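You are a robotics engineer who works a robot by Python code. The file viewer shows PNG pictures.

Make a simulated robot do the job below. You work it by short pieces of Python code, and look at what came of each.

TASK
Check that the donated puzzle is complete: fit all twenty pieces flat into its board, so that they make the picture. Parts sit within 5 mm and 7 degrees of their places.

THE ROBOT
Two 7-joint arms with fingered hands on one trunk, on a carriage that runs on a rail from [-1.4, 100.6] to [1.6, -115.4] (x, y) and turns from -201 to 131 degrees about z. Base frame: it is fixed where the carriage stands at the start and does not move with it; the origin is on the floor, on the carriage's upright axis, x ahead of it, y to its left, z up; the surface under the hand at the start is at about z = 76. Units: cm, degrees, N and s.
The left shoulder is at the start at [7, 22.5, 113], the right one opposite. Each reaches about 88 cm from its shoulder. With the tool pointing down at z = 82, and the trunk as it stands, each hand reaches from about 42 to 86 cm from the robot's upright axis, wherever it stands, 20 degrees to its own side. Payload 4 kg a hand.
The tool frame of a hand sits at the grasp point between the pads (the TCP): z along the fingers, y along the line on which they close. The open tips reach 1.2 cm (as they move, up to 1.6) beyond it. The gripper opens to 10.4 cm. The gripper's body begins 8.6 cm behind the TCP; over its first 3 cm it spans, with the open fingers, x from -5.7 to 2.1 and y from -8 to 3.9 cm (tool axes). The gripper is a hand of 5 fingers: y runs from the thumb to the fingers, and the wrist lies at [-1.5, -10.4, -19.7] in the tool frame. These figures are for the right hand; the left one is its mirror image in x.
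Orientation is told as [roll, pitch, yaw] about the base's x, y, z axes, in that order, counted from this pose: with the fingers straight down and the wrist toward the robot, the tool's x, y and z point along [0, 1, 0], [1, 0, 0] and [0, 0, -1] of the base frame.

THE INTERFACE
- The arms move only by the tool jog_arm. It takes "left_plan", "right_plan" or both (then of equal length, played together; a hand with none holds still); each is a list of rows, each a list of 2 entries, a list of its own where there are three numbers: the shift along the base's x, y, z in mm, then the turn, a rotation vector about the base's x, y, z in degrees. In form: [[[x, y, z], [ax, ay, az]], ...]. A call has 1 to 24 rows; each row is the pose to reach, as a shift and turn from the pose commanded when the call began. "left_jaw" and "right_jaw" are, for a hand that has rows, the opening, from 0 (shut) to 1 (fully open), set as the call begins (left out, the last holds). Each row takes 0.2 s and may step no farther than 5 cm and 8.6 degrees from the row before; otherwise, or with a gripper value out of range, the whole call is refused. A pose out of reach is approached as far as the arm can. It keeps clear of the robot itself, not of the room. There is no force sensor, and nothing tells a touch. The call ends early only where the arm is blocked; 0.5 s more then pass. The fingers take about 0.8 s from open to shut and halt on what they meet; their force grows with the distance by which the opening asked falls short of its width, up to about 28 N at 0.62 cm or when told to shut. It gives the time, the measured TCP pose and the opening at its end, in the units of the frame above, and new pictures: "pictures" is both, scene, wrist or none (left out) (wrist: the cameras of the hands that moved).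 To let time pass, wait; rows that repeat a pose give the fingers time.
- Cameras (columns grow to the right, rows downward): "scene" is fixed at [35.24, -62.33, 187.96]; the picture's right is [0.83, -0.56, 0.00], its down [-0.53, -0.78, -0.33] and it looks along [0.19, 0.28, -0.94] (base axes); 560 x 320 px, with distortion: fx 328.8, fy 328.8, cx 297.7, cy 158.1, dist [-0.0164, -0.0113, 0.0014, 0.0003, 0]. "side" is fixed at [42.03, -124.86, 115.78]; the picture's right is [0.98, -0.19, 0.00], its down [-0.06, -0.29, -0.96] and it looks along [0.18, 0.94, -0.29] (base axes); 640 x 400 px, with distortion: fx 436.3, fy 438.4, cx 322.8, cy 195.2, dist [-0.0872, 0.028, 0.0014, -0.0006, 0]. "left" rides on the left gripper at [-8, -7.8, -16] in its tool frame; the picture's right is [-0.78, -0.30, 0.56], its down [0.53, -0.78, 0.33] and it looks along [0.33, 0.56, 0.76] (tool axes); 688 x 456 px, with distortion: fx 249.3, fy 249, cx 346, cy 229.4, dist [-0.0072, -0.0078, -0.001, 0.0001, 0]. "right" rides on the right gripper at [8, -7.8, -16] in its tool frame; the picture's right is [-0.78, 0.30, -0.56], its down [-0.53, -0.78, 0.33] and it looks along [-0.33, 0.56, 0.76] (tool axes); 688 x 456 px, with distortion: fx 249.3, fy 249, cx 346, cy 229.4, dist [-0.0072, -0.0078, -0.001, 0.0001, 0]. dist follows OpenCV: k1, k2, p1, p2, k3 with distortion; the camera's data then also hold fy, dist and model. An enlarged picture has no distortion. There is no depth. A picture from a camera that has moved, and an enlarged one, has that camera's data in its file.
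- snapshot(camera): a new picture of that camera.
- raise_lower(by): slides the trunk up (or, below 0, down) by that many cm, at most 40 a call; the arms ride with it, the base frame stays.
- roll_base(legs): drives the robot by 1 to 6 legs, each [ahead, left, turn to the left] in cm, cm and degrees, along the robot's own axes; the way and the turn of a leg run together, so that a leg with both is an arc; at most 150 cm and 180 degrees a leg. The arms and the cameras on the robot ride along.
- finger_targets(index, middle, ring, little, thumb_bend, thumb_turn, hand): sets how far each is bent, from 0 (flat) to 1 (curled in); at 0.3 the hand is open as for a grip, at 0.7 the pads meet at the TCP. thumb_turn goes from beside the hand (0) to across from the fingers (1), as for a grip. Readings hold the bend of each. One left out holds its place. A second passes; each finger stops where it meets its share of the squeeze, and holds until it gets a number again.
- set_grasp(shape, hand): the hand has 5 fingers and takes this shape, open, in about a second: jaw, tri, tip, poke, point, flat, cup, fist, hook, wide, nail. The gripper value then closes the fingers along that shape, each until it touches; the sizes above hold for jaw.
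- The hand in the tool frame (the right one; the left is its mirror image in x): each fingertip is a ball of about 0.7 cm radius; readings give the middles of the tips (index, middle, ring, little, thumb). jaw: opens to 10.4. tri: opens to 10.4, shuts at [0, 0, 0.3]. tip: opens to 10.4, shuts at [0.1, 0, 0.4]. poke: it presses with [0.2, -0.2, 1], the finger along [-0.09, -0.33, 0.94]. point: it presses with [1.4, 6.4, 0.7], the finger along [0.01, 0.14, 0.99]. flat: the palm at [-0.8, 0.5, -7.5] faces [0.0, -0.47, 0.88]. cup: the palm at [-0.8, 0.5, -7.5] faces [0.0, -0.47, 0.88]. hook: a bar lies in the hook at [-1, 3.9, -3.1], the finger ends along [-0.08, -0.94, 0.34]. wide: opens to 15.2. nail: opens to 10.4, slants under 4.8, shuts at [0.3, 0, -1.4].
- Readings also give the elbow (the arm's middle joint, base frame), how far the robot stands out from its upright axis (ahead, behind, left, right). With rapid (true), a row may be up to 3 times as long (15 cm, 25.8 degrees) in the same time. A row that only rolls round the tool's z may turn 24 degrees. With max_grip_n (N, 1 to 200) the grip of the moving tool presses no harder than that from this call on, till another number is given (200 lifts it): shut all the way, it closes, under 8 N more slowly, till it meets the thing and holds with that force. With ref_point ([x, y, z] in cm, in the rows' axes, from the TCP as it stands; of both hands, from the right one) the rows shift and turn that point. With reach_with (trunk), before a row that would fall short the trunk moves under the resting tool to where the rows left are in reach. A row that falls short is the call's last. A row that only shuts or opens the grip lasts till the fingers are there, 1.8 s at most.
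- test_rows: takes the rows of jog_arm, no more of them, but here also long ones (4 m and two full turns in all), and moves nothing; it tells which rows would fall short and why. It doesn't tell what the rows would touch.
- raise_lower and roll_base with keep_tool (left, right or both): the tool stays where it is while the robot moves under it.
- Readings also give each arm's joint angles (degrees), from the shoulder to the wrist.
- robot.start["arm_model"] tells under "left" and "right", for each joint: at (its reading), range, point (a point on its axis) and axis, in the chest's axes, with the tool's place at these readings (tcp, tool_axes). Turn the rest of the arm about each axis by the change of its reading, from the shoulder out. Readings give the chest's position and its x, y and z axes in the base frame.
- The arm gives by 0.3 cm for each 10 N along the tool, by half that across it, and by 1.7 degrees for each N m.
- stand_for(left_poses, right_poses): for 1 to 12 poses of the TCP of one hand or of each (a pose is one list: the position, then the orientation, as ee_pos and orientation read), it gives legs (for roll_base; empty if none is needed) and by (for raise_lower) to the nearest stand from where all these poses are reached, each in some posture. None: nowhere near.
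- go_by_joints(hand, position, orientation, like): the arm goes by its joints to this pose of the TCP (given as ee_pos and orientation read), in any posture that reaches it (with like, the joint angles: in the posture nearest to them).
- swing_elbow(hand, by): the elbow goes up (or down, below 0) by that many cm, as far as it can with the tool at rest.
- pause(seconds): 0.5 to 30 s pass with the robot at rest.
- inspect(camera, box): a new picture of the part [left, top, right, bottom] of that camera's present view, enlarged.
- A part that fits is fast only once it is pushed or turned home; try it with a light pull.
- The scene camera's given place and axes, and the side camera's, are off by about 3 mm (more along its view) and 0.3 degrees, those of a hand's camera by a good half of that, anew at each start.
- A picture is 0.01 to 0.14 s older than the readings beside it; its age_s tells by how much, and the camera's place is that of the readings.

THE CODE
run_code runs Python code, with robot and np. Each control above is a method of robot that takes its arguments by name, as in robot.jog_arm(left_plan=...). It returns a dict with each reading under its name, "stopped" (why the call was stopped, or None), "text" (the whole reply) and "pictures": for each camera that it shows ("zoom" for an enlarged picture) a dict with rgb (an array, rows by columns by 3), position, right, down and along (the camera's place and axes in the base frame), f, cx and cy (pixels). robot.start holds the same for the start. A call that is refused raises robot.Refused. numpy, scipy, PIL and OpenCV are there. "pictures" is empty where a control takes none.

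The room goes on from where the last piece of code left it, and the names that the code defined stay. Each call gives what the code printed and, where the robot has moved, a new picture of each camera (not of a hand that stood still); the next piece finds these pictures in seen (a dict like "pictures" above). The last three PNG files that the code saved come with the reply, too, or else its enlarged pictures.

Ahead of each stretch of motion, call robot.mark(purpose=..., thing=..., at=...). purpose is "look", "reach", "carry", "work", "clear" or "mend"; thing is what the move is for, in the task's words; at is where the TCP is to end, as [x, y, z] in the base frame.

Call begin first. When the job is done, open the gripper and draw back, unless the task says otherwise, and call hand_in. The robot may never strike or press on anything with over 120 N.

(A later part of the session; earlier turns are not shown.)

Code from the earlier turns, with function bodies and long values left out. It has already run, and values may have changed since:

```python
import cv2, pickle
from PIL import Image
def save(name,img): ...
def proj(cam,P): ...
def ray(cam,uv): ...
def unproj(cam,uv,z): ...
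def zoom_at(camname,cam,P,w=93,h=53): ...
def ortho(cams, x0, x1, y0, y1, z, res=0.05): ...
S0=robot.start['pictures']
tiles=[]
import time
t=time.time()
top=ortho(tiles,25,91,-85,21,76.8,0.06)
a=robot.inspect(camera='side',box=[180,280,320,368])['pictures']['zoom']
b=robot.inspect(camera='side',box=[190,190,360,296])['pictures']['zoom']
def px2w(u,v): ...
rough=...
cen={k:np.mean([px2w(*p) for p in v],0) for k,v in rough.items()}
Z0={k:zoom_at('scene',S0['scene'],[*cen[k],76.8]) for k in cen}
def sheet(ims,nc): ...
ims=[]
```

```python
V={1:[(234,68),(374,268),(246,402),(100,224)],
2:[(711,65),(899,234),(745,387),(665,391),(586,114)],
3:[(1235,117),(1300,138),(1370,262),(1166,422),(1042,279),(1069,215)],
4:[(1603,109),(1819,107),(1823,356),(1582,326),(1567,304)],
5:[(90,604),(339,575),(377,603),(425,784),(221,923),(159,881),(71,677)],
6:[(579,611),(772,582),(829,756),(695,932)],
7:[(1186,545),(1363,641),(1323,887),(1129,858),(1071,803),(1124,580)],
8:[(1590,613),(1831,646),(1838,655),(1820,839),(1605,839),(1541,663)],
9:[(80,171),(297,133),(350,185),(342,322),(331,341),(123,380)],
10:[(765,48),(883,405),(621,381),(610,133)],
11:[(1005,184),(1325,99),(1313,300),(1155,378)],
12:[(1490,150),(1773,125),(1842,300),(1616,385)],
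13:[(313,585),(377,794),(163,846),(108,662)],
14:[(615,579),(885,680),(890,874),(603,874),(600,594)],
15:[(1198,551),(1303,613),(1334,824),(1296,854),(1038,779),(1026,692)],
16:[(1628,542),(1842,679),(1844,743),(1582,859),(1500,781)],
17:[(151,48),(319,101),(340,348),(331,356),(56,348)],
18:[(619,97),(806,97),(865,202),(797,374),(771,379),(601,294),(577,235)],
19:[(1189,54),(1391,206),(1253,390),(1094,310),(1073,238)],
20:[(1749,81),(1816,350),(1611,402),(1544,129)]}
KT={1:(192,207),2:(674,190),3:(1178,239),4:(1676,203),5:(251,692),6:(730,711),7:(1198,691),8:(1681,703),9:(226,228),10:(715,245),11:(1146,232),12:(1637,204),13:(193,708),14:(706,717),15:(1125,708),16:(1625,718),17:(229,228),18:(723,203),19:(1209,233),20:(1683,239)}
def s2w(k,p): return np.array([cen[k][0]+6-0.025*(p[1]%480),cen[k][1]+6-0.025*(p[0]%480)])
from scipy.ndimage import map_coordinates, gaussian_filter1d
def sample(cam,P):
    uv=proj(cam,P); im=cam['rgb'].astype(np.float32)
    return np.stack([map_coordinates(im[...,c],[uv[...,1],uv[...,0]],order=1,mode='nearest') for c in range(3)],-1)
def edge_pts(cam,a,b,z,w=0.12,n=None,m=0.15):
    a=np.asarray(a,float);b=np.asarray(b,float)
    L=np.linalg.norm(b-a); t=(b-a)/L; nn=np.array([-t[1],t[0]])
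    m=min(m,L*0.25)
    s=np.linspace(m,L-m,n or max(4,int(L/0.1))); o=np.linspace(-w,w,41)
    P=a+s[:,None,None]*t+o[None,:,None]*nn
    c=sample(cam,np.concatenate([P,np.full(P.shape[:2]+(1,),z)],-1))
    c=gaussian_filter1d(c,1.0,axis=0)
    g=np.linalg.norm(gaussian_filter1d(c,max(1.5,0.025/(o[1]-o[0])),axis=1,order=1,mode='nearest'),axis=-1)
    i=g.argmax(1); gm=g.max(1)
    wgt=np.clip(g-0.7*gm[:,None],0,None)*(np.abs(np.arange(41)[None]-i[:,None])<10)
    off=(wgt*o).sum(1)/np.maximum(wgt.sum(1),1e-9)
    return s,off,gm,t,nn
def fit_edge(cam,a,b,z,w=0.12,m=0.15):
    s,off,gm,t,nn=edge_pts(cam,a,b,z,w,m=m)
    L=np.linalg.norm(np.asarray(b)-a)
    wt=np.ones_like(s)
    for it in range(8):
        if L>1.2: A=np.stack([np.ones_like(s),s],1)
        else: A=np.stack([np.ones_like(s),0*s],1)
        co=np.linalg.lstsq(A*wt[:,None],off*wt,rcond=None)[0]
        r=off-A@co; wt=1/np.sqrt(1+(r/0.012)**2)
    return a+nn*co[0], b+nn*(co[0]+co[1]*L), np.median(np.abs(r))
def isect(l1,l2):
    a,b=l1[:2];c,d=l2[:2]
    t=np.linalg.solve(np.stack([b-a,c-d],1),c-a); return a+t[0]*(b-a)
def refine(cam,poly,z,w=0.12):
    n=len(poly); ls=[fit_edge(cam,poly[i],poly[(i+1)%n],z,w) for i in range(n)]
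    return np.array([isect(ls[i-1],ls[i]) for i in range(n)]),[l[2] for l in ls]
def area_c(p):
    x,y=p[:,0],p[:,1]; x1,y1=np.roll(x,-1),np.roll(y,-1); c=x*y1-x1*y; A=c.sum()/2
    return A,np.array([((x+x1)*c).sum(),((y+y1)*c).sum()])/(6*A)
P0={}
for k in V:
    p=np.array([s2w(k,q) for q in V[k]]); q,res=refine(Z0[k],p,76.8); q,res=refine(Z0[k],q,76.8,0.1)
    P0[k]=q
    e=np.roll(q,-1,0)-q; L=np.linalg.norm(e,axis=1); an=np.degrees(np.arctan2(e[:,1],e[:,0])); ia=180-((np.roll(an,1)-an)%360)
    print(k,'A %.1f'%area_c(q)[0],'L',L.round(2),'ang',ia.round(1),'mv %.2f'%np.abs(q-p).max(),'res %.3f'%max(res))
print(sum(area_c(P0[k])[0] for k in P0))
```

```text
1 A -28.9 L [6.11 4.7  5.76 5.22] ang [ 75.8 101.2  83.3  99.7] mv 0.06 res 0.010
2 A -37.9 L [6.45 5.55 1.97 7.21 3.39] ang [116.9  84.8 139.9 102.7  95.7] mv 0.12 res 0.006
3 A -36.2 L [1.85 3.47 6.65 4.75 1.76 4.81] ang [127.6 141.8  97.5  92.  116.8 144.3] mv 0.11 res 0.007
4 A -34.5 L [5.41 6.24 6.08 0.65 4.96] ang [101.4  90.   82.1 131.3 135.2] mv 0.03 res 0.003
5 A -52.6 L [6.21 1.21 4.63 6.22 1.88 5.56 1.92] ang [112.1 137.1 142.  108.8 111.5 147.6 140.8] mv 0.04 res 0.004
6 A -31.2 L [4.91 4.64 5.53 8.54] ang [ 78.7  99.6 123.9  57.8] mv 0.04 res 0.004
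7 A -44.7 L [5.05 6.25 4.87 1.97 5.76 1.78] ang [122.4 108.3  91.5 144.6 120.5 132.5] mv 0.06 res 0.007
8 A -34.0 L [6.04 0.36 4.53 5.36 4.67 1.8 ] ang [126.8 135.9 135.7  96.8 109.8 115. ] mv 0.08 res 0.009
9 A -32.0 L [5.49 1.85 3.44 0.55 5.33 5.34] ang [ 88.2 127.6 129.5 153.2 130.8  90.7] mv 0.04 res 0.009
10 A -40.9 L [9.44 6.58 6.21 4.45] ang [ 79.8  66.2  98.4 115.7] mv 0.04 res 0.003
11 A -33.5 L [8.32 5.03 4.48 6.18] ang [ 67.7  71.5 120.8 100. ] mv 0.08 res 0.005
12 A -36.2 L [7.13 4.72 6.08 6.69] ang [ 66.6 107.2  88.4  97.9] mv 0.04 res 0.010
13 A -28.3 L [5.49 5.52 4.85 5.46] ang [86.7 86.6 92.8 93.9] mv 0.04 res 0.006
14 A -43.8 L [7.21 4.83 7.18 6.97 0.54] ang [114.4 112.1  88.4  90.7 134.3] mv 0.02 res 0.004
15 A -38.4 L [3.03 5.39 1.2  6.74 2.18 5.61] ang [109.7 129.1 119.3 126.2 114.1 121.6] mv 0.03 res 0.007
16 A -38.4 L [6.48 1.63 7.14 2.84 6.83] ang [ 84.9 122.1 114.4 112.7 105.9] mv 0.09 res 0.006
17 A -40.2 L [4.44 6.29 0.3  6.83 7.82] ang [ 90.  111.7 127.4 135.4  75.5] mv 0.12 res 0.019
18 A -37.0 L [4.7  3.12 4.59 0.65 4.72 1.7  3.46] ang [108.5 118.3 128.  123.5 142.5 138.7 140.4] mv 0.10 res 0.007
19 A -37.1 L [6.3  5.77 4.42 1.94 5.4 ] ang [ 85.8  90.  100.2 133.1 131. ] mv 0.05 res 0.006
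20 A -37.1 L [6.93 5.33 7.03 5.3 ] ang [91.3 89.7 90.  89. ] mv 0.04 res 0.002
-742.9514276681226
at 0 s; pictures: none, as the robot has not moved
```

```python
def prof(k,i,n=40):
    p=P0[k]; a=p[i]; b=p[(i+1)%len(p)]; t=(b-a)/np.linalg.norm(b-a); nn=np.array([t[1],-t[0]])  # inward for clockwise
    s=np.linspace(0.06,0.94,n); Q=a+s[:,None]*(b-a)+0.12*nn
    c=sample(Z0[k],np.c_[Q,np.full(n,76.8)])
    return c,np.linalg.norm(b-a)
E={(k,i):prof(k,i) for k in P0 for i in range(len(P0[k]))}
def chroma(c): return np.c_[c/c.sum(1,keepdims=True)*300,np.log(c.sum(1))*20]
M=[]
for a in E:
    if E[a][1]<1.0: continue
    l=[]
    for b in E:
        if b[0]==a[0] or abs(E[a][1]-E[b][1])>0.45: continue
        d=np.abs(chroma(E[a][0])-chroma(E[b][0][::-1])).sum(1).mean()
        l.append((round(d,1),b,round(E[b][1]-E[a][1],2)))
    l.sort(); print(a,round(E[a][1],2),[(float(x[0]),x[1],float(x[2])) for x in l[:3]])
```

```text
25)]
(5, 4) 1.88 [(7.800000190734863, (9, 1), -0.03), (43.900001525878906, (7, 3), 0.09), (44.70000076293945, (3, 4), -0.11)]
(5, 5) 5.56 [(6.5, (13, 0), -0.07), (44.5, (19, 4), -0.15), (45.099998474121094, (13, 3), -0.1)]
(5, 6) 1.92 [(37.900001525878906, (15, 4), 0.26), (48.29999923706055, (19, 3), 0.02), (75.69999694824219, (9, 1), -0.07)]
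(6, 0) 4.91 [(2.5, (4, 4), 0.04), (47.400001525878906, (11, 2), -0.44), (48.70000076293945, (3, 3), -0.16)]
(6, 1) 4.64 [(8.899999618530273, (18, 2), -0.05), (33.0, (11, 2), -0.16), (38.900001525878906, (8, 2), -0.1)]
(6, 2) 5.53 [(10.0, (15, 5), 0.08), (33.29999923706055, (4, 0), -0.12), (53.599998474121094, (7, 4), 0.23)]
(6, 3) 8.54 [(125.9000015258789, (11, 0), -0.23)]
(7, 0) 5.05 [(4.900000095367432, (11, 1), -0.02), (28.700000762939453, (8, 3), 0.31), (31.200000762939453, (15, 1), 0.34)]
(7, 1) 6.25 [(51.5, (19, 0), 0.04), (66.0, (17, 1), 0.04), (68.19999694824219, (5, 3), -0.03)]
(7, 2) 4.87 [(5.199999809265137, (14, 1), -0.04), (31.600000381469727, (17, 0), -0.43), (44.20000076293945, (1, 3), 0.35)]
(7, 3) 1.97 [(3.799999952316284, (2, 2), -0.0), (12.600000381469727, (3, 4), -0.21), (34.5, (18, 5), -0.27)]
(7, 4) 5.76 [(4.699999809265137, (1, 2), -0.0), (19.600000381469727, (8, 3), -0.4), (21.399999618530273, (2, 1), -0.21)]
(7, 5) 1.78 [(3.200000047683716, (3, 4), -0.01), (13.5, (2, 2), 0.19), (34.400001525878906, (18, 5), -0.08)]
(8, 0) 6.04 [(11.800000190734863, (1, 0), 0.07), (60.400001525878906, (5, 3), 0.18), (65.69999694824219, (1, 2), -0.28)]
(8, 2) 4.53 [(20.899999618530273, (5, 2), 0.09), (38.900001525878906, (6, 1), 0.1), (39.79999923706055, (18, 0), 0.17)]
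(8, 3) 5.36 [(7.699999809265137, (15, 1), 0.02), (19.600000381469727, (7, 4), 0.4), (21.299999237060547, (2, 1), 0.18)]
(8, 4) 4.67 [(13.100000381469727, (18, 0), 0.03), (44.0, (1, 1), 0.02), (47.79999923706055, (5, 2), -0.05)]
(8, 5) 1.8 [(14.600000381469727, (3, 0), 0.05), (129.5, (5, 4), 0.07), (134.39999389648438, (9, 1), 0.04)]
(9, 0) 5.49 [(3.799999952316284, (13, 1), 0.03), (31.5, (1, 3), -0.27), (31.600000381469727, (2, 1), 0.06)]
(9, 1) 1.85 [(7.800000190734863, (5, 4), 0.03), (37.79999923706055, (2, 2), 0.12), (41.599998474121094, (7, 3), 0.12)]
(9, 2) 3.44 [(15.100000381469727, (2, 4), -0.05), (51.79999923706055, (3, 1), 0.03), (57.70000076293945, (15, 0), -0.41)]
(9, 4) 5.33 [(12.399999618530273, (20, 3), -0.03), (35.900001525878906, (1, 2), 0.43), (39.900001525878906, (7, 4), 0.43)]
(9, 5) 5.34 [(26.700000762939453, (2, 1), 0.21), (29.200000762939453, (1, 2), 0.42), (30.100000381469727, (13, 1), 0.18)]
(10, 0) 9.44 []
(10, 1) 6.58 [(13.100000381469727, (4, 1), -0.35), (22.799999237060547, (15, 3), 0.15), (34.0, (5, 0), -0.37)]
(10, 2) 6.21 [(14.100000381469727, (5, 0), -0.0), (31.700000762939453, (4, 2), -0.13), (32.70000076293945, (4, 1), 0.02)]
(10, 3) 4.45 [(12.899999618530273, (19, 2), -0.02), (31.200000762939453, (17, 0), -0.01), (49.099998474121094, (7, 2), 0.43)]
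(11, 0) 8.32 [(125.9000015258789, (6, 3), 0.23)]
(11, 1) 5.03 [(4.900000095367432, (7, 0), 0.02), (28.5, (8, 3), 0.34), (31.5, (15, 1), 0.36)]
(11, 2) 4.48 [(7.099999904632568, (3, 3), 0.28), (33.0, (6, 1), 0.16), (47.400001525878906, (6, 0), 0.44)]
(11, 3) 6.18 [(17.799999237060547, (17, 1), 0.11), (36.599998474121094, (5, 0), 0.03), (57.0, (10, 1), 0.4)]
(12, 0) 7.13 [(10.399999618530273, (16, 2), 0.01), (58.79999923706055, (20, 2), -0.1), (61.70000076293945, (16, 4), -0.3)]
(12, 1) 4.72 [(8.899999618530273, (18, 4), 0.01), (38.599998474121094, (13, 2), 0.14), (64.30000305175781, (6, 0), 0.2)]
(12, 2) 6.08 [(12.199999809265137, (4, 2), -0.0), (22.700000762939453, (4, 1), 0.15), (36.099998474121094, (5, 0), 0.13)]
(12, 3) 6.69 [(56.400001525878906, (14, 3), 0.28), (61.599998474121094, (20, 0), 0.24), (72.19999694824219, (10, 1), -0.1)]
(13, 0) 5.49 [(6.5, (5, 5), 0.07), (50.0, (20, 3), -0.19), (60.900001525878906, (6, 2), 0.04)]
(13, 1) 5.52 [(3.799999952316284, (9, 0), -0.03), (30.100000381469727, (9, 5), -0.18), (31.200000762939453, (1, 3), -0.3)]
(13, 2) 4.85 [(38.599998474121094, (12, 1), -0.14), (42.0, (18, 4), -0.13), (46.099998474121094, (5, 2), -0.22)]
(13, 3) 5.46 [(34.20000076293945, (19, 4), -0.06), (45.099998474121094, (5, 5), 0.1), (67.4000015258789, (9, 4), -0.13)]
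(14, 0) 7.21 [(20.700000762939453, (2, 3), 0.01), (60.29999923706055, (16, 2), -0.07), (76.69999694824219, (17, 3), -0.37)]
(14, 1) 4.83 [(5.199999809265137, (7, 2), 0.04), (34.0, (11, 1), 0.2), (36.0, (17, 0), -0.39)]
(14, 2) 7.18 [(49.20000076293945, (20, 2), -0.15), (99.0, (12, 0), -0.05), (103.5999984741211, (16, 2), -0.04)]
(14, 3) 6.97 [(30.200000762939453, (20, 0), -0.04), (56.400001525878906, (12, 3), -0.28), (74.69999694824219, (12, 0), 0.16)]
(15, 0) 3.03 [(13.399999618530273, (18, 1), 0.08), (34.29999923706055, (18, 6), 0.42), (36.099998474121094, (3, 1), 0.44)]
(15, 1) 5.39 [(7.699999809265137, (8, 3), -0.02), (22.0, (7, 4), 0.37), (22.100000381469727, (2, 1), 0.16)]
(15, 2) 1.2 [(16.0, (5, 1), 0.01), (112.0, (16, 1), 0.43)]
(15, 3) 6.74 [(22.799999237060547, (10, 1), -0.15), (51.5, (17, 3), 0.1), (56.29999923706055, (16, 4), 0.09)]
(15, 4) 2.18 [(37.900001525878906, (5, 6), -0.26), (57.29999923706055, (19, 3), -0.25), (76.80000305175781, (3, 4), -0.42)]
(15, 5) 5.61 [(10.0, (6, 2), -0.08), (32.29999923706055, (4, 0), -0.21), (58.599998474121094, (7, 4), 0.15)]
(16, 0) 6.48 [(11.899999618530273, (3, 2), 0.17), (40.20000076293945, (2, 0), -0.03), (43.5, (5, 3), -0.25)]
(16, 1) 1.63 [(16.0, (18, 5), 0.07), (45.79999923706055, (7, 3), 0.34), (46.29999923706055, (2, 2), 0.34)]
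(16, 2) 7.14 [(10.399999618530273, (12, 0), -0.01), (54.400001525878906, (20, 0), -0.21), (60.29999923706055, (14, 0), 0.07)]
(16, 3) 2.84 [(45.29999923706055, (15, 0), 0.2), (51.29999923706055, (18, 1), 0.28)]
(16, 4) 6.83 [(21.600000381469727, (17, 3), 0.0), (54.400001525878906, (10, 1), -0.24), (56.29999923706055, (15, 3), -0.09)]
(17, 0) 4.44 [(23.700000762939453, (19, 2), -0.02), (31.200000762939453, (10, 3), 0.01), (31.600000381469727, (7, 2), 0.43)]
(17, 1) 6.29 [(17.799999237060547, (11, 3), -0.11), (36.099998474121094, (10, 2), -0.08), (52.29999923706055, (10, 1), 0.29)]
(17, 3) 6.83 [(21.600000381469727, (16, 4), -0.0), (46.20000076293945, (10, 1), -0.25), (48.900001525878906, (3, 2), -0.18)]
(17, 4) 7.82 []
(18, 0) 4.7 [(13.100000381469727, (8, 4), -0.03), (39.79999923706055, (8, 2), -0.17), (42.599998474121094, (3, 5), 0.11)]
(18, 1) 3.12 [(13.399999618530273, (15, 0), -0.08), (30.5, (3, 1), 0.35), (51.29999923706055, (16, 3), -0.28)]
(18, 2) 4.59 [(8.899999618530273, (6, 1), 0.05), (38.599998474121094, (3, 3), 0.16), (38.599998474121094, (5, 2), 0.04)]
(18, 4) 4.72 [(8.899999618530273, (12, 1), -0.01), (42.0, (13, 2), 0.13), (63.29999923706055, (6, 0), 0.19)]
(18, 5) 1.7 [(16.0, (16, 1), -0.07), (34.20000076293945, (3, 4), 0.06), (34.400001525878906, (7, 5), 0.08)]
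(18, 6) 3.46 [(9.399999618530273, (3, 1), 0.01), (34.29999923706055, (15, 0), -0.42), (55.20000076293945, (2, 4), -0.07)]
(19, 0) 6.3 [(51.5, (7, 1), -0.04), (55.599998474121094, (17, 1), -0.0), (75.69999694824219, (5, 0), -0.08)]
(19, 1) 5.77 [(22.200000762939453, (20, 1), -0.44), (84.5, (9, 0), -0.28), (87.5, (7, 4), -0.01)]
(19, 2) 4.42 [(12.899999618530273, (10, 3), 0.02), (23.700000762939453, (17, 0), 0.02), (54.099998474121094, (7, 2), 0.45)]
(19, 3) 1.94 [(48.29999923706055, (5, 6), -0.02), (57.29999923706055, (15, 4), 0.25), (63.900001525878906, (5, 4), -0.06)]
(19, 4) 5.4 [(34.20000076293945, (13, 3), 0.06), (44.5, (5, 5), 0.15), (51.900001525878906, (20, 3), -0.1)]
(20, 0) 6.93 [(30.200000762939453, (14, 3), 0.04), (54.400001525878906, (16, 2), 0.21), (56.0, (3, 2), -0.28)]
(20, 1) 5.33 [(22.200000762939453, (19, 1), 0.44), (52.900001525878906, (7, 0), -0.28), (54.20000076293945, (11, 1), -0.3)]
(20, 2) 7.03 [(49.20000076293945, (14, 2), 0.15), (58.099998474121094, (3, 2), -0.38), (58.79999923706055, (12, 0), 0.1)]
(20, 3) 5.3 [(12.399999618530273, (9, 4), 0.03), (42.099998474121094, (8, 3), 0.06), (49.0, (9, 5), 0.04)]
at 0 s; pictures: none, as the robot has not moved
```

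```python
from scipy.optimize import least_squares
pairs=[((5,4),(9,1)),((5,5),(13,0)),((5,6),(19,3)),((5,0),(10,2)),((5,1),(15,2)),((5,2),(8,2)),((5,3),(2,0)),((2,1),(1,3)),((6,0),(4,4)),((6,1),(18,2)),((6,2),(15,5)),((7,0),(11,1)),((7,2),(14,1)),((7,3),(2,2)),((7,4),(1,2)),((7,5),(3,4)),((8,0),(1,0)),((8,3),(15,1)),((8,4),(18,0)),((8,5),(3,0)),((9,0),(13,1)),((9,2),(2,4)),((9,4),(20,3)),((10,1),(15,3)),((10,3),(19,2)),((11,2),(3,3)),((11,3),(17,1)),((12,0),(16,2)),((12,1),(18,4)),((12,2),(4,2)),((13,3),(19,4)),((14,0),(2,3)),((14,3),(20,0)),((15,0),(18,1)),((16,0),(3,2)),((16,1),(18,5)),((16,4),(17,3)),((18,6),(3,1)),((1,1),(3,5)),((4,3),(18,3))]
border={'top':[(17,0),(11,0),(7,1),(14,2),(20,1)],'A':[(20,2),(9,5),(13,2),(19,0)],'bot':[(19,1),(10,0),(15,4),(6,3),(4,0)],'B':[(4,1),(12,3),(16,3),(17,4)]}
def R2(a): return np.array([[np.cos(a),-np.sin(a)],[np.sin(a),np.cos(a)]])
def ed(p,i): return p[i],p[(i+1)%len(p)]
def solve_puzzle(Pl):
    # Pl: local polygons. board frame: x up (sky), y left
    T={}
    a,b=ed(Pl[7],1); th=-np.pi/2-np.arctan2(*(b-a)[::-1]); T[7]=np.r_[np.array([12,0])-R2(th)@((a+b)/2),th]
    while len(T)<20:
        for u,v in pairs:
            for e,f in((u,v),(v,u)):
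                if e[0] in T and f[0] not in T:
                    a,b=ed(Pl[e[0]]@R2(T[e[0]][2]).T+T[e[0]][:2],e[1]); c,d=ed(Pl[f[0]],f[1])
                    if np.linalg.norm(b-a)<3: continue
                    th=np.arctan2(*(a-b)[::-1])-np.arctan2(*(d-c)[::-1]); T[f[0]]=np.r_[(a+b)/2-R2(th)@((c+d)/2),th]
    def res(x):
        W={k:Pl[k]@R2(x[3*k-1]).T+x[3*k-3:3*k-1] for k in Pl}; g,hx,hy=x[60:]; r=[]
        for e,f in pairs:
            a,b=ed(W[e[0]],e[1]); c,d=ed(W[f[0]],f[1]); t=(b-a)+(c-d); t/=np.linalg.norm(t); n=np.array([-t[1],t[0]])
            w=min(1,np.linalg.norm(b-a)/3)
            r+=[w*((d-a)@n-g),w*((c-b)@n-g),0.1*((c+d-a-b)@t)/2]
        for s,ax,val in(('top',0,hx),('bot',0,-hx),('A',1,None),('B',1,None)):
            if s=='A': val=-hy
            if s=='B': val=hy
            for k,i in border[s]:
                a,b=ed(W[k],i); r+=[a[ax]-val,b[ax]-val]
        return np.array(r)
    x0=np.r_[np.concatenate([T[k] for k in range(1,21)]),0.1,12,16]
    s=least_squares(res,x0); x=s.x
    print('rms',np.sqrt((s.fun**2).mean()),'max',np.abs(s.fun).max(),'gap,hx,hy',x[60:])
    return {k:np.r_[x[3*k-3:3*k-1],(x[3*k-1]+np.pi)%(2*np.pi)-np.pi] for k in Pl},x[60:]
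C0={k:area_c(P0[k])[1] for k in P0}
Pl={k:P0[k]-C0[k] for k in P0}
T,gp=solve_puzzle(Pl)
for k in T: print(k,C0[k].round(1),T[k][:2].round(2),np.degrees(T[k][2]).round(1))
res_=0.025; xs=np.arange(13,-13,-res_); ys=np.arange(17,-17,-res_); X,Y=np.meshgrid(xs,ys,indexing='ij'); img=np.zeros(X.shape+(3,),np.uint8)
for k in T:
    W=Pl[k]@R2(T[k][2]).T+T[k][:2]; m=np.zeros(X.shape,np.uint8)
    cv2.fillPoly(m,[np.round(np.c_[(17-W[:,1])/res_,(13-W[:,0])/res_]).astype(np.int32)],1); m=m>0
    Q=(np.c_[X[m],Y[m]]-T[k][:2])@R2(T[k][2])+C0[k]
    img[m]=sample(Z0[k],np.c_[Q,np.full(len(Q),76.8)])
    cv2.putText(img,str(k),(int((17-T[k][1])/res_)-15,int((13-T[k][0])/res_)+60),0,1,(0,0,0),2)
save('solved.png',img)
```

```text
rms 0.015350516960732613 max 0.050954575151257314 gap,hx,hy [ 0.05548151 11.88420049 15.84915354]
1 [76.7  9.9] [3.02 0.32] -132.8
2 [74.6 -3.7] [ 3.33 -5.76] -126.2
3 [ 78.5 -19.1] [3.23 6.08] -117.7
4 [ 79.5 -38.4] [-8.91 12.94] 179.1
5 [ 81.8 -49.5] [-3.1  -6.79] 157.9
6 [ 76.2 -65.3] [-9.73  6.55] 69.7
7 [ 68.2 -29.6] [8.68 0.32] 99.8
8 [ 69.1 -47.8] [-1.95  0.54] 0.4
9 [ 66.1 -56.5] [  2.15 -12.84] 168.3
10 [ 64.1 -71. ] [-9.42 -5.46] -108.4
11 [64.1  9.1] [9.51 7.19] -14.6
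12 [59.6 -4.1] [-3.09 12.87] -28.1
13 [51.6 10.1] [ -3.12 -13.06] 164.0
14 [48.4 -0.4] [ 8.78 -7.17] 179.9
15 [41.1 11.3] [-7.82  0.71] 82.2
16 [38.4 -5.8] [ 2.13 11.71] -47.3
17 [ 49.9 -56.8] [ 8.14 13.08] 17.8
18 [ 48.2 -68.6] [-3.91  6.49] -69.6
19 [ 37.2 -58. ] [ -8.82 -12.8 ] -53.1
20 [ 37.5 -68.4] [  8.38 -13.21] 166.2
at 0 s; pictures: solved.png
```

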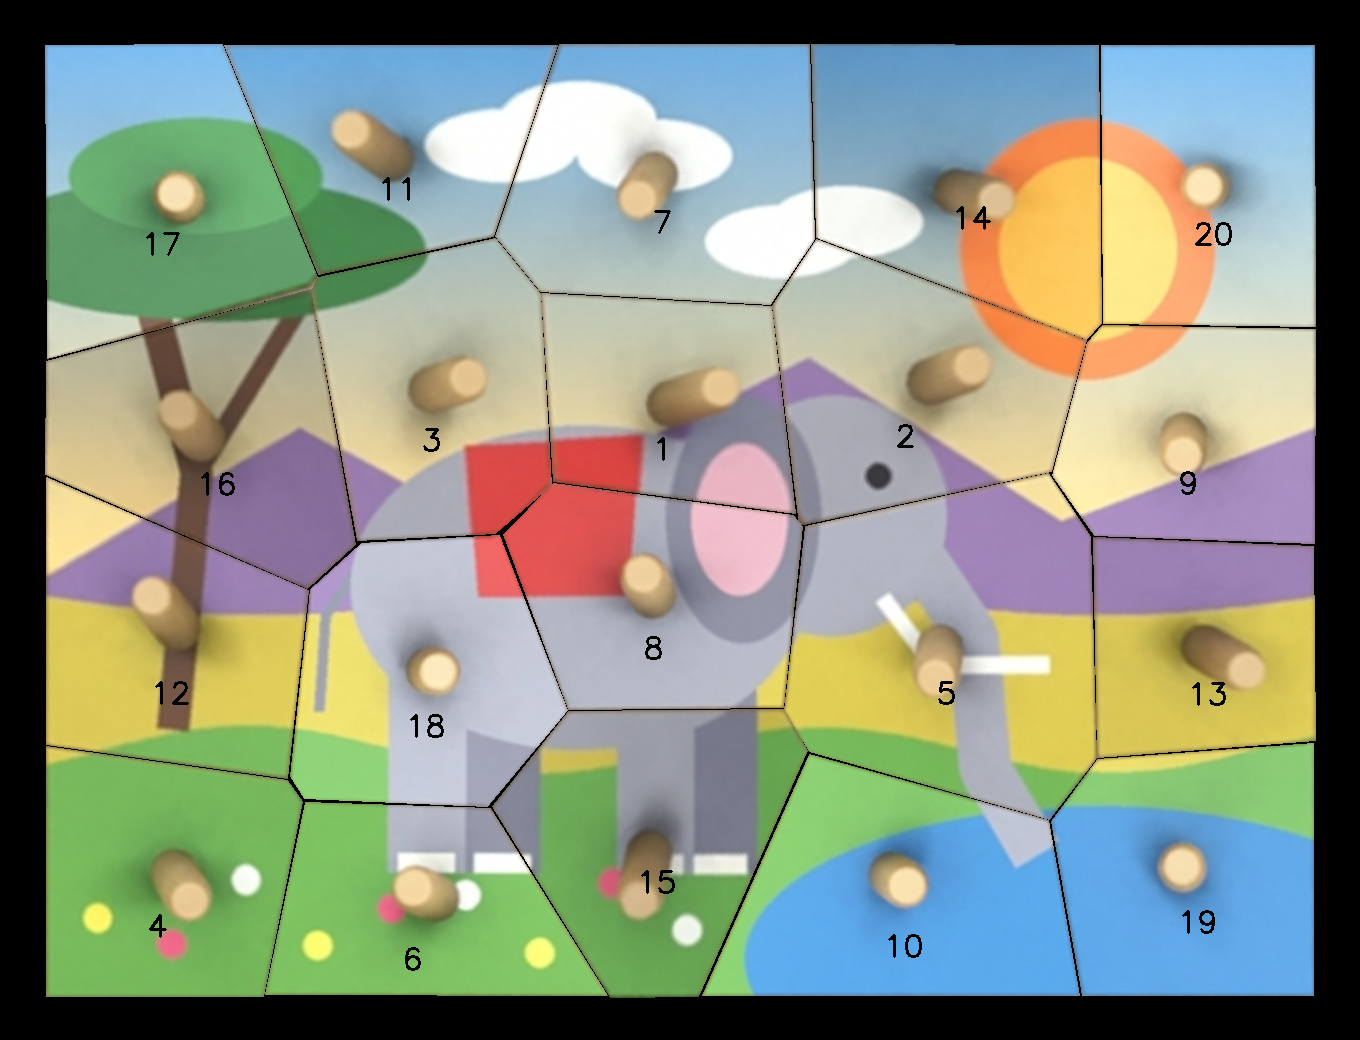

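```python
def zoom_pts(camname,cam,pts,pad=1.15,maxz=6):
    uv=proj(cam,pts); H,W=cam['rgb'].shape[:2]
    lo=uv.min(0);hi=uv.max(0); c=(lo+hi)/2
    w=max((hi[0]-lo[0])*pad,(hi[1]-lo[1])*pad*W/H,W/maxz); h=w*H/W
    w=int(np.ceil(min(w,W)));h=int(np.ceil(min(h,H)))
    u=int(round(min(max(c[0]-w/2,0),W-w))); v=int(round(min(max(c[1]-h/2,0),H-h)))
    return robot.inspect(camera=camname,box=[u,v,u+w,v+h])['pictures']['zoom']
def p3(p,z): 
    p=np.asarray(p,float); return np.concatenate([p,np.full(p.shape[:-1]+(1,),z)],-1)
def inview(cam,pts,m=3):
    uv=proj(cam,pts);H,W=cam['rgb'].shape[:2]
    return (uv[:,0]>m).all() and (uv[:,0]<W-m).all() and (uv[:,1]>m).all() and (uv[:,1]<H-m).all() and ((pts-cam['position'])@cam['along']>0).all()
ZZ={}
for cn in('side','left','right'):
    ims=[]
    for k in P0:
        if not inview(S0[cn],p3(P0[k],76.8)): continue
        ZZ[cn,k]=zoom_pts(cn,S0[cn],p3(C0[k]+Pl[k]*1.3,76.8))
        c=C0[k]; m=ortho([ZZ[cn,k]],c[0]-6,c[0]+6,c[1]-6,c[1]+6,76.8,0.04)[:300,:300].copy()
        cv2.polylines(m,[np.round(np.c_[(6-Pl[k][:,1])/0.04,(6-Pl[k][:,0])/0.04]).astype(np.int32)],True,(255,0,255),1)
        cv2.putText(m,cn+str(k),(5,20),0,0.7,(255,255,255),2); ims.append(m)
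    save(cn+'_s.png',sheet(ims,5))
```

```text
at 0 s; pictures: side_s.png, left_s.png, right_s.png
```

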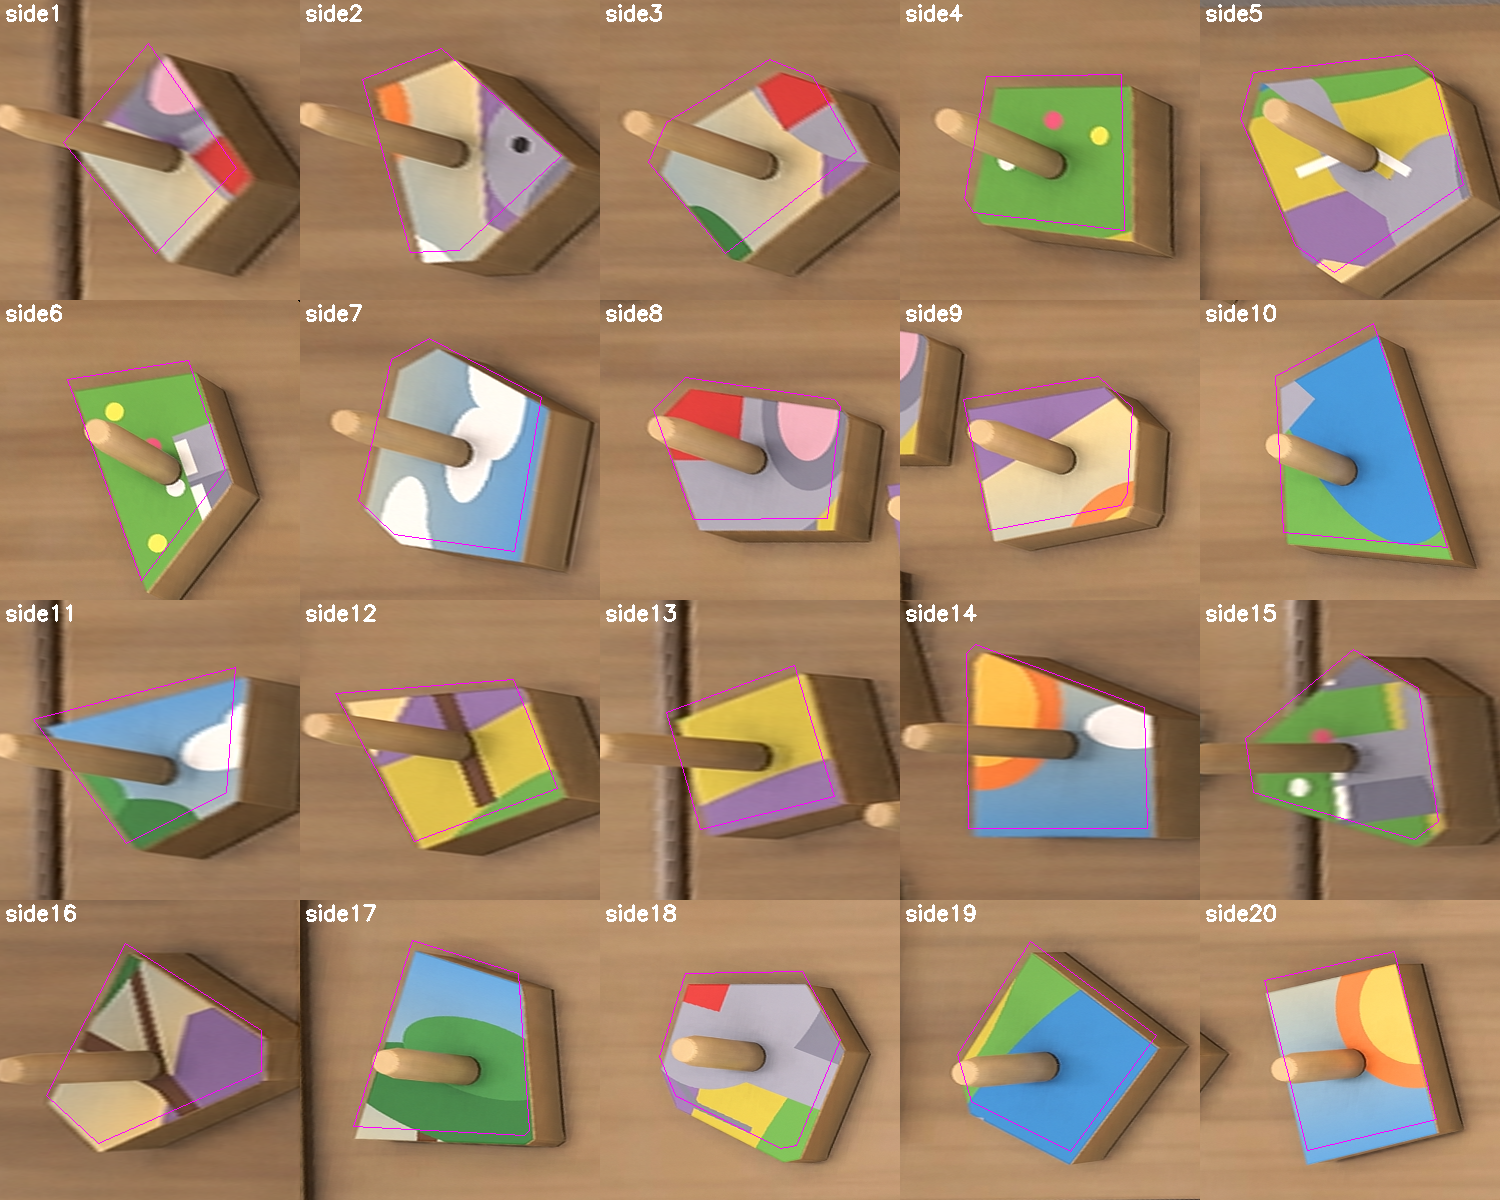

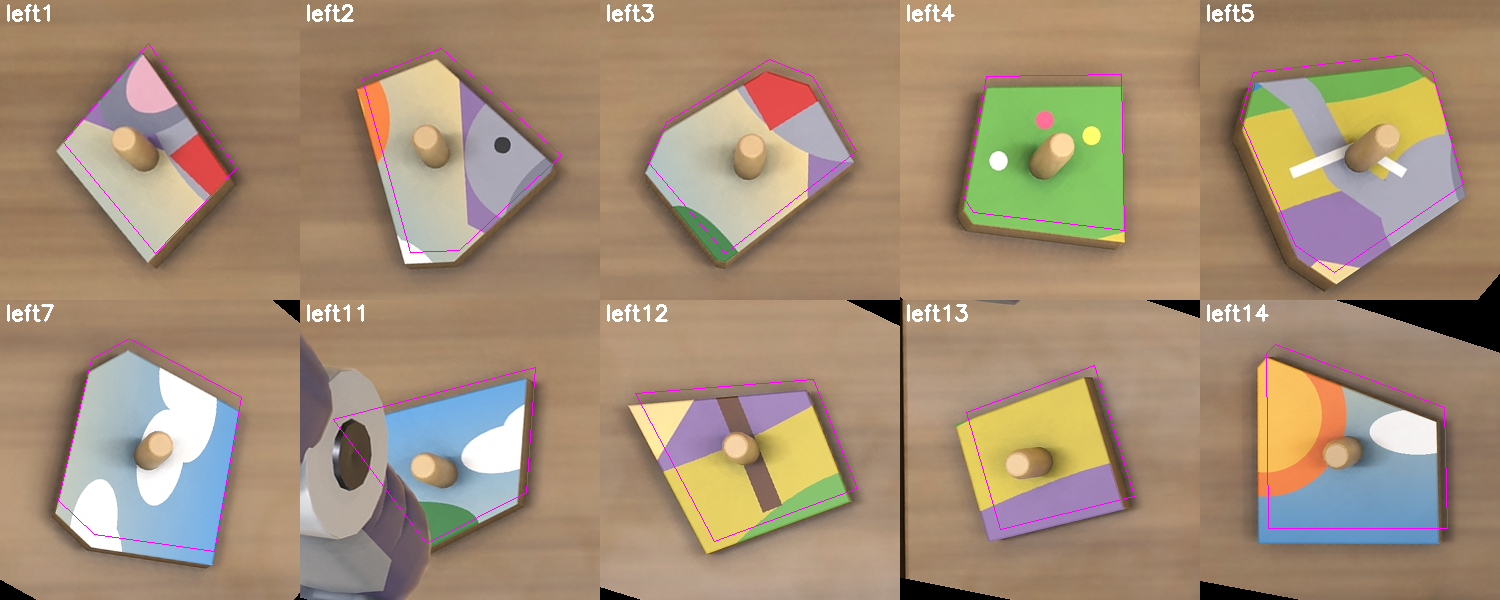

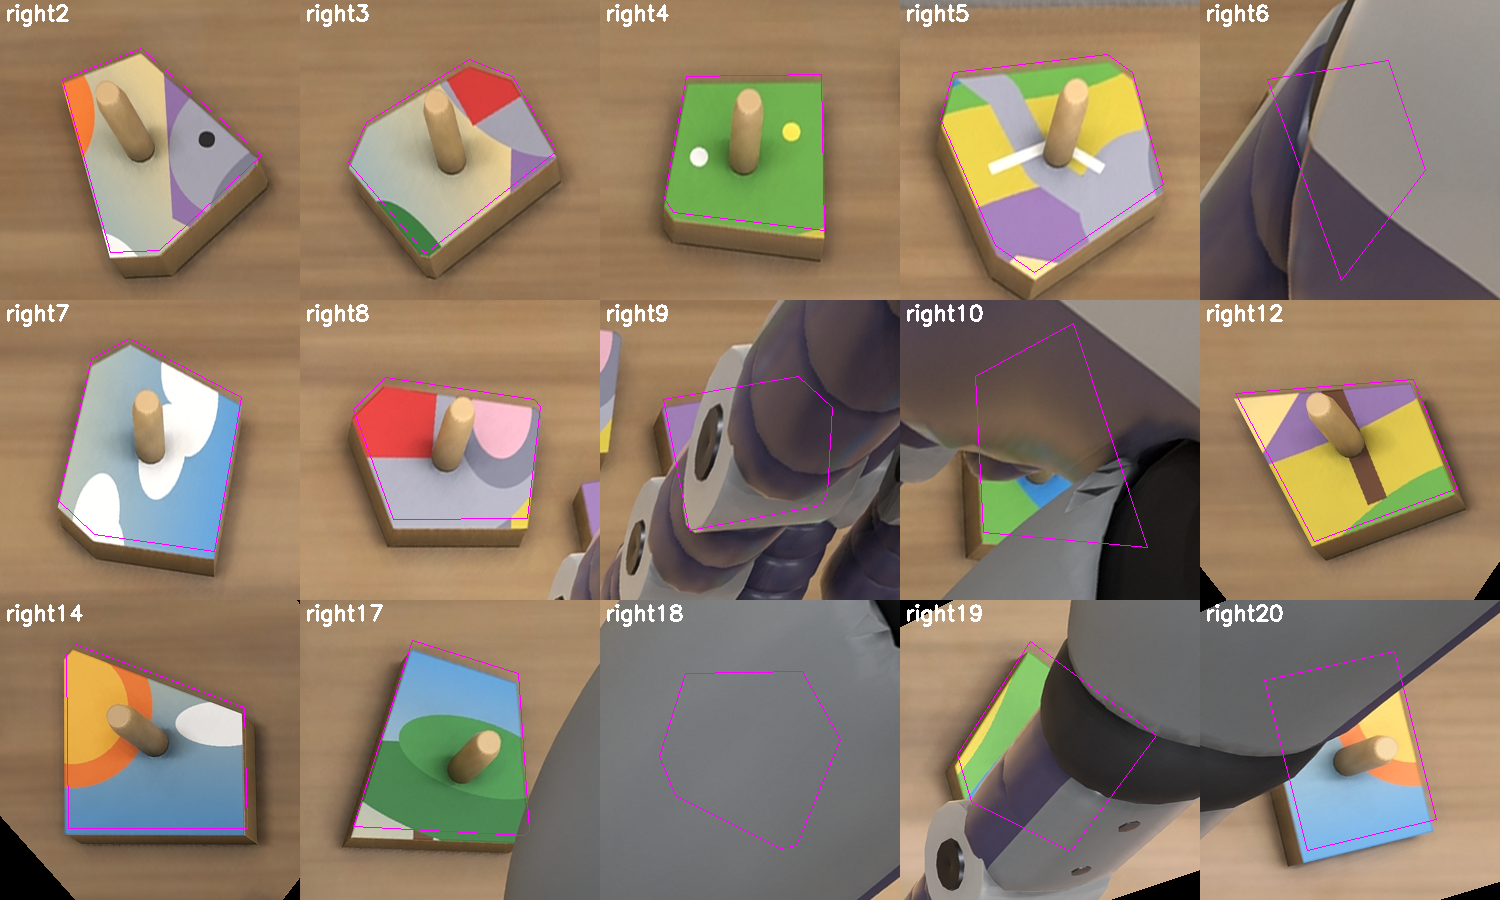

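```python
from scipy.spatial.transform import Rotation as Rot
def camR(c):
    R=np.stack([c['right'],c['down'],c['along']],1); u,s,vt=np.linalg.svd(R); return u@vt
def corr(c,d):
    R=camR(c); o=dict(c); o['position']=c['position']+R@d[:3]; R=R@Rot.from_rotvec(np.radians(d[3:6])).as_matrix()
    o['right'],o['down'],o['along']=R.T; return o
def coarse(cam,k,z=76.8):
    c=C0[k]; a=ortho([Z0[k]],c[0]-5.5,c[0]+5.5,c[1]-5.5,c[1]+5.5,76.8,0.04)[:275,:275].astype(np.float32)
    b=ortho([cam],c[0]-6.5,c[0]+6.5,c[1]-6.5,c[1]+6.5,z,0.04)[:325,:325].astype(np.float32)
    m=np.zeros((275,275),np.uint8); cv2.fillPoly(m,[np.round(np.c_[(5.5-Pl[k][:,1])/0.04,(5.5-Pl[k][:,0])/0.04]).astype(np.int32)],1)
    m=cv2.dilate(m,np.ones((7,7),np.uint8)); cv2.circle(m,(137,137),35,0,-1)
    f=lambda im: im/im.sum(-1,keepdims=True).clip(1)
    r=cv2.matchTemplate(f(b),f(a),cv2.TM_SQDIFF,mask=np.repeat(m[...,None],3,-1).astype(np.float32))
    i,j=np.unravel_index(r.argmin(),r.shape); return np.array([(25-i)*0.04,(25-j)*0.04])
use={'side':list(range(1,21)),'left':[1,2,3,4,5,7,12,13,14],'right':[2,3,4,5,7,8,12,14],'scene':list(range(1,21))}
for k in P0: ZZ['scene',k]=Z0[k]
OBS=[]
for cn in use:
    for k in use[cn]:
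        cam=ZZ[cn,k]; sh=coarse(cam,k) if cn!='scene' else np.zeros(2)
        q,rs=refine(cam,P0[k]+sh,76.8,0.15)
        d=q-P0[k]; md=np.median(d,0)
        if cn!='scene': print(cn,k,sh.round(2),md.round(2),np.abs(d-md).max().round(2))
        n=len(q); base=P0[k]+md
        for i in range(n):
            a,b=ed(base,i)
            if np.linalg.norm(b-a)<1 and cn!='scene': continue
            a2,b2,r=fit_edge(cam,a,b,76.8,0.12)
            for s in(0.15,0.85): OBS.append((cn,k,i,proj(cam,p3(a2+(b2-a2)*s,76.8)),np.linalg.norm(b-a)))
print(len(OBS))
```

```text
side 1 [-0.44 -0.64] [-0.4  -0.67] 0.08
side 2 [-0.44 -0.52] [-0.43 -0.6 ] 0.09
side 3 [-0.48 -0.48] [-0.42 -0.52] 0.13
side 4 [-0.48 -0.36] [-0.47 -0.37] 0.09
side 5 [-0.48 -0.32] [-0.47 -0.34] 0.07
side 6 [-0.48 -0.24] [-0.51 -0.3 ] 0.09
side 7 [-0.44 -0.28] [-0.42 -0.34] 0.08
side 8 [-0.44 -0.28] [-0.46 -0.25] 0.14
side 9 [-0.48 -0.16] [-0.46 -0.21] 0.1
side 10 [-0.48 -0.16] [-0.47 -0.21] 0.06
side 11 [-0.32 -0.48] [-0.34 -0.51] 0.07
side 12 [-0.36 -0.32] [-0.36 -0.37] 0.08
side 13 [-0.28 -0.4 ] [-0.32 -0.42] 0.09
side 14 [-0.32 -0.24] [-0.34 -0.32] 0.11
side 15 [-0.28 -0.24] [-0.26 -0.28] 0.06
side 16 [-0.36 -0.12] [-0.35 -0.19] 0.14
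side 17 [-0.48 -0.08] [-0.44 -0.11] 0.17
side 18 [-0.52 -0.08] [-0.5  -0.12] 0.09
side 19 [-0.52  0.  ] [-0.56 -0.07] 0.17
side 20 [-0.52  0.  ] [-0.54 -0.05] 0.05
left 1 [-0.36  0.32] [-0.37  0.29] 0.03
left 2 [-0.44  0.2 ] [-0.44  0.22] 0.03
left 3 [-0.44  0.12] [-0.44  0.13] 0.12
left 4 [-0.48 -0.04] [-0.48  0.01] 0.05
left 5 [-0.48 -0.12] [-0.48 -0.07] 0.08
left 7 [-0.52  0.04] [-0.53  0.09] 0.05
left 12 [-0.48  0.32] [-0.51  0.3 ] 0.03
left 13 [-0.52  0.44] [-0.5   0.43] 0.03
left 14 [-0.56  0.36] [-0.58  0.36] 0.05
right 2 [-0.2  0. ] [-0.2   0.02] 0.08
right 3 [-0.24  0.  ] [-0.24  0.  ] 0.11
right 4 [-0.28 -0.04] [-0.34 -0.01] 0.06
right 5 [-0.32 -0.04] [-0.32 -0.03] 0.06
right 7 [-0.28  0.  ] [-0.29  0.01] 0.03
right 8 [-0.36  0.  ] [-0.36  0.  ] 0.07
right 12 [-0.2   0.08] [-0.21  0.08] 0.04
right 14 [-0.2   0.12] [-0.26  0.11] 0.05
566
at 0 s; pictures: none, as the robot has not moved
```

```python
CN=['scene','side','left','right']
idx={};n=0
for k in P0: idx[k]=n; n+=2*len(P0[k])
def unpack(x): return {k:x[25+idx[k]:25+idx[k]+2*len(P0[k])].reshape(-1,2) for k in P0}
OB={cn:[o for o in OBS if o[0]==cn] for cn in CN}
RAY={cn:np.array([camR(ZZ[cn,o[1]]).T@ray(ZZ[cn,o[1]],o[3]) for o in OB[cn]]) for cn in CN}
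IA={cn:np.array([[idx[o[1]]//2+o[2],idx[o[1]]//2+(o[2]+1)%len(P0[o[1]])] for o in OB[cn]]) for cn in CN}
def ba_res(x):
    r=[];VV=x[25:].reshape(-1,2)
    for j,cn in enumerate(CN):
        c=corr(S0[cn],x[6*j:6*j+6]); d=RAY[cn]@camR(c).T
        Q=(c['position']+d*((x[24]-c['position'][2])/d[:,2])[:,None])[:,:2]
        a=VV[IA[cn][:,0]];b=VV[IA[cn][:,1]]; t=b-a; t/=np.linalg.norm(t,axis=1)[:,None]
        e=(Q-a)[:,0]*-t[:,1]+(Q-a)[:,1]*t[:,0]
        r.append(e/{'scene':0.02,'side':0.04,'left':0.015,'right':0.02}[cn])
    for j,cn in enumerate(CN):
        s=1 if j<2 else 0.55
        r.append(x[6*j:6*j+6]/(s*np.array([0.25,0.25,0.4,0.25,0.25,0.25])))
    return np.concatenate(r)
x0=np.r_[np.zeros(24),76.8,np.concatenate([P0[k].ravel() for k in P0])]
s=least_squares(ba_res,x0,loss='soft_l1'); xb=s.x
cov=np.linalg.inv(s.jac.T@s.jac)
print(xb[:24].reshape(4,6).round(3),xb[24],np.sqrt(cov[24,24]),np.sqrt(cov[25,25]),np.sqrt(cov[26,26]),np.sqrt(np.mean(s.fun**2)))
CC={cn:xb[6*j:6*j+6].copy() for j,cn in enumerate(CN)}; ZT=xb[24]
P1=unpack(xb); C1={k:area_c(P1[k])[1] for k in P1}; Pl1={k:P1[k]-C1[k] for k in P1}
print(sum(area_c(P1[k])[0] for k in P1))
T1,gp=solve_puzzle(Pl1)
# board corner zooms
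bc=[px2w(602,531),px2w(1139,515),px2w(1152,918),px2w(615,935)]
BZ={}
for cn in('scene','side','left','right'):
    ims=[]
    for j,c in enumerate(bc):
        pts=p3(c+np.array([[-3,-3],[3,3],[-3,3],[3,-3]]),77.3)
        if not inview(S0[cn],pts[:1]*0+p3(c,77.3)): continue
        BZ[cn,j]=zoom_pts(cn,S0[cn],pts,1.0)
        m=ortho([corr(BZ[cn,j],CC[cn])],c[0]-4,c[0]+4,c[1]-4,c[1]+4,77.3,0.02)[:400,:400].copy()
        cv2.putText(m,cn+str(j),(5,20),0,0.7,(255,255,255),2); ims.append(m)
    BZ[cn]=ims
save('bc.png',sheet(BZ['scene']+BZ['side']+BZ['right']+BZ['left'],4))
```

```text
[[-0.293 -0.209 -0.301 -0.155 -0.058  0.131]
 [-0.054  0.018  0.184  0.117 -0.025 -0.112]
 [ 0.214 -0.071  0.203 -0.003 -0.073 -0.047]
 [ 0.012 -0.025 -0.177 -0.048 -0.013 -0.096]] 76.87512845831722 0.1975045360023734 0.21561651432667264 0.23887147011220644 0.6587924004377512
-746.122800868008
rms 0.012139464848199097 max 0.03701503774685902 gap,hx,hy [ 0.08661703 11.95387096 15.94660098]
at 0 s; pictures: bc.png
```

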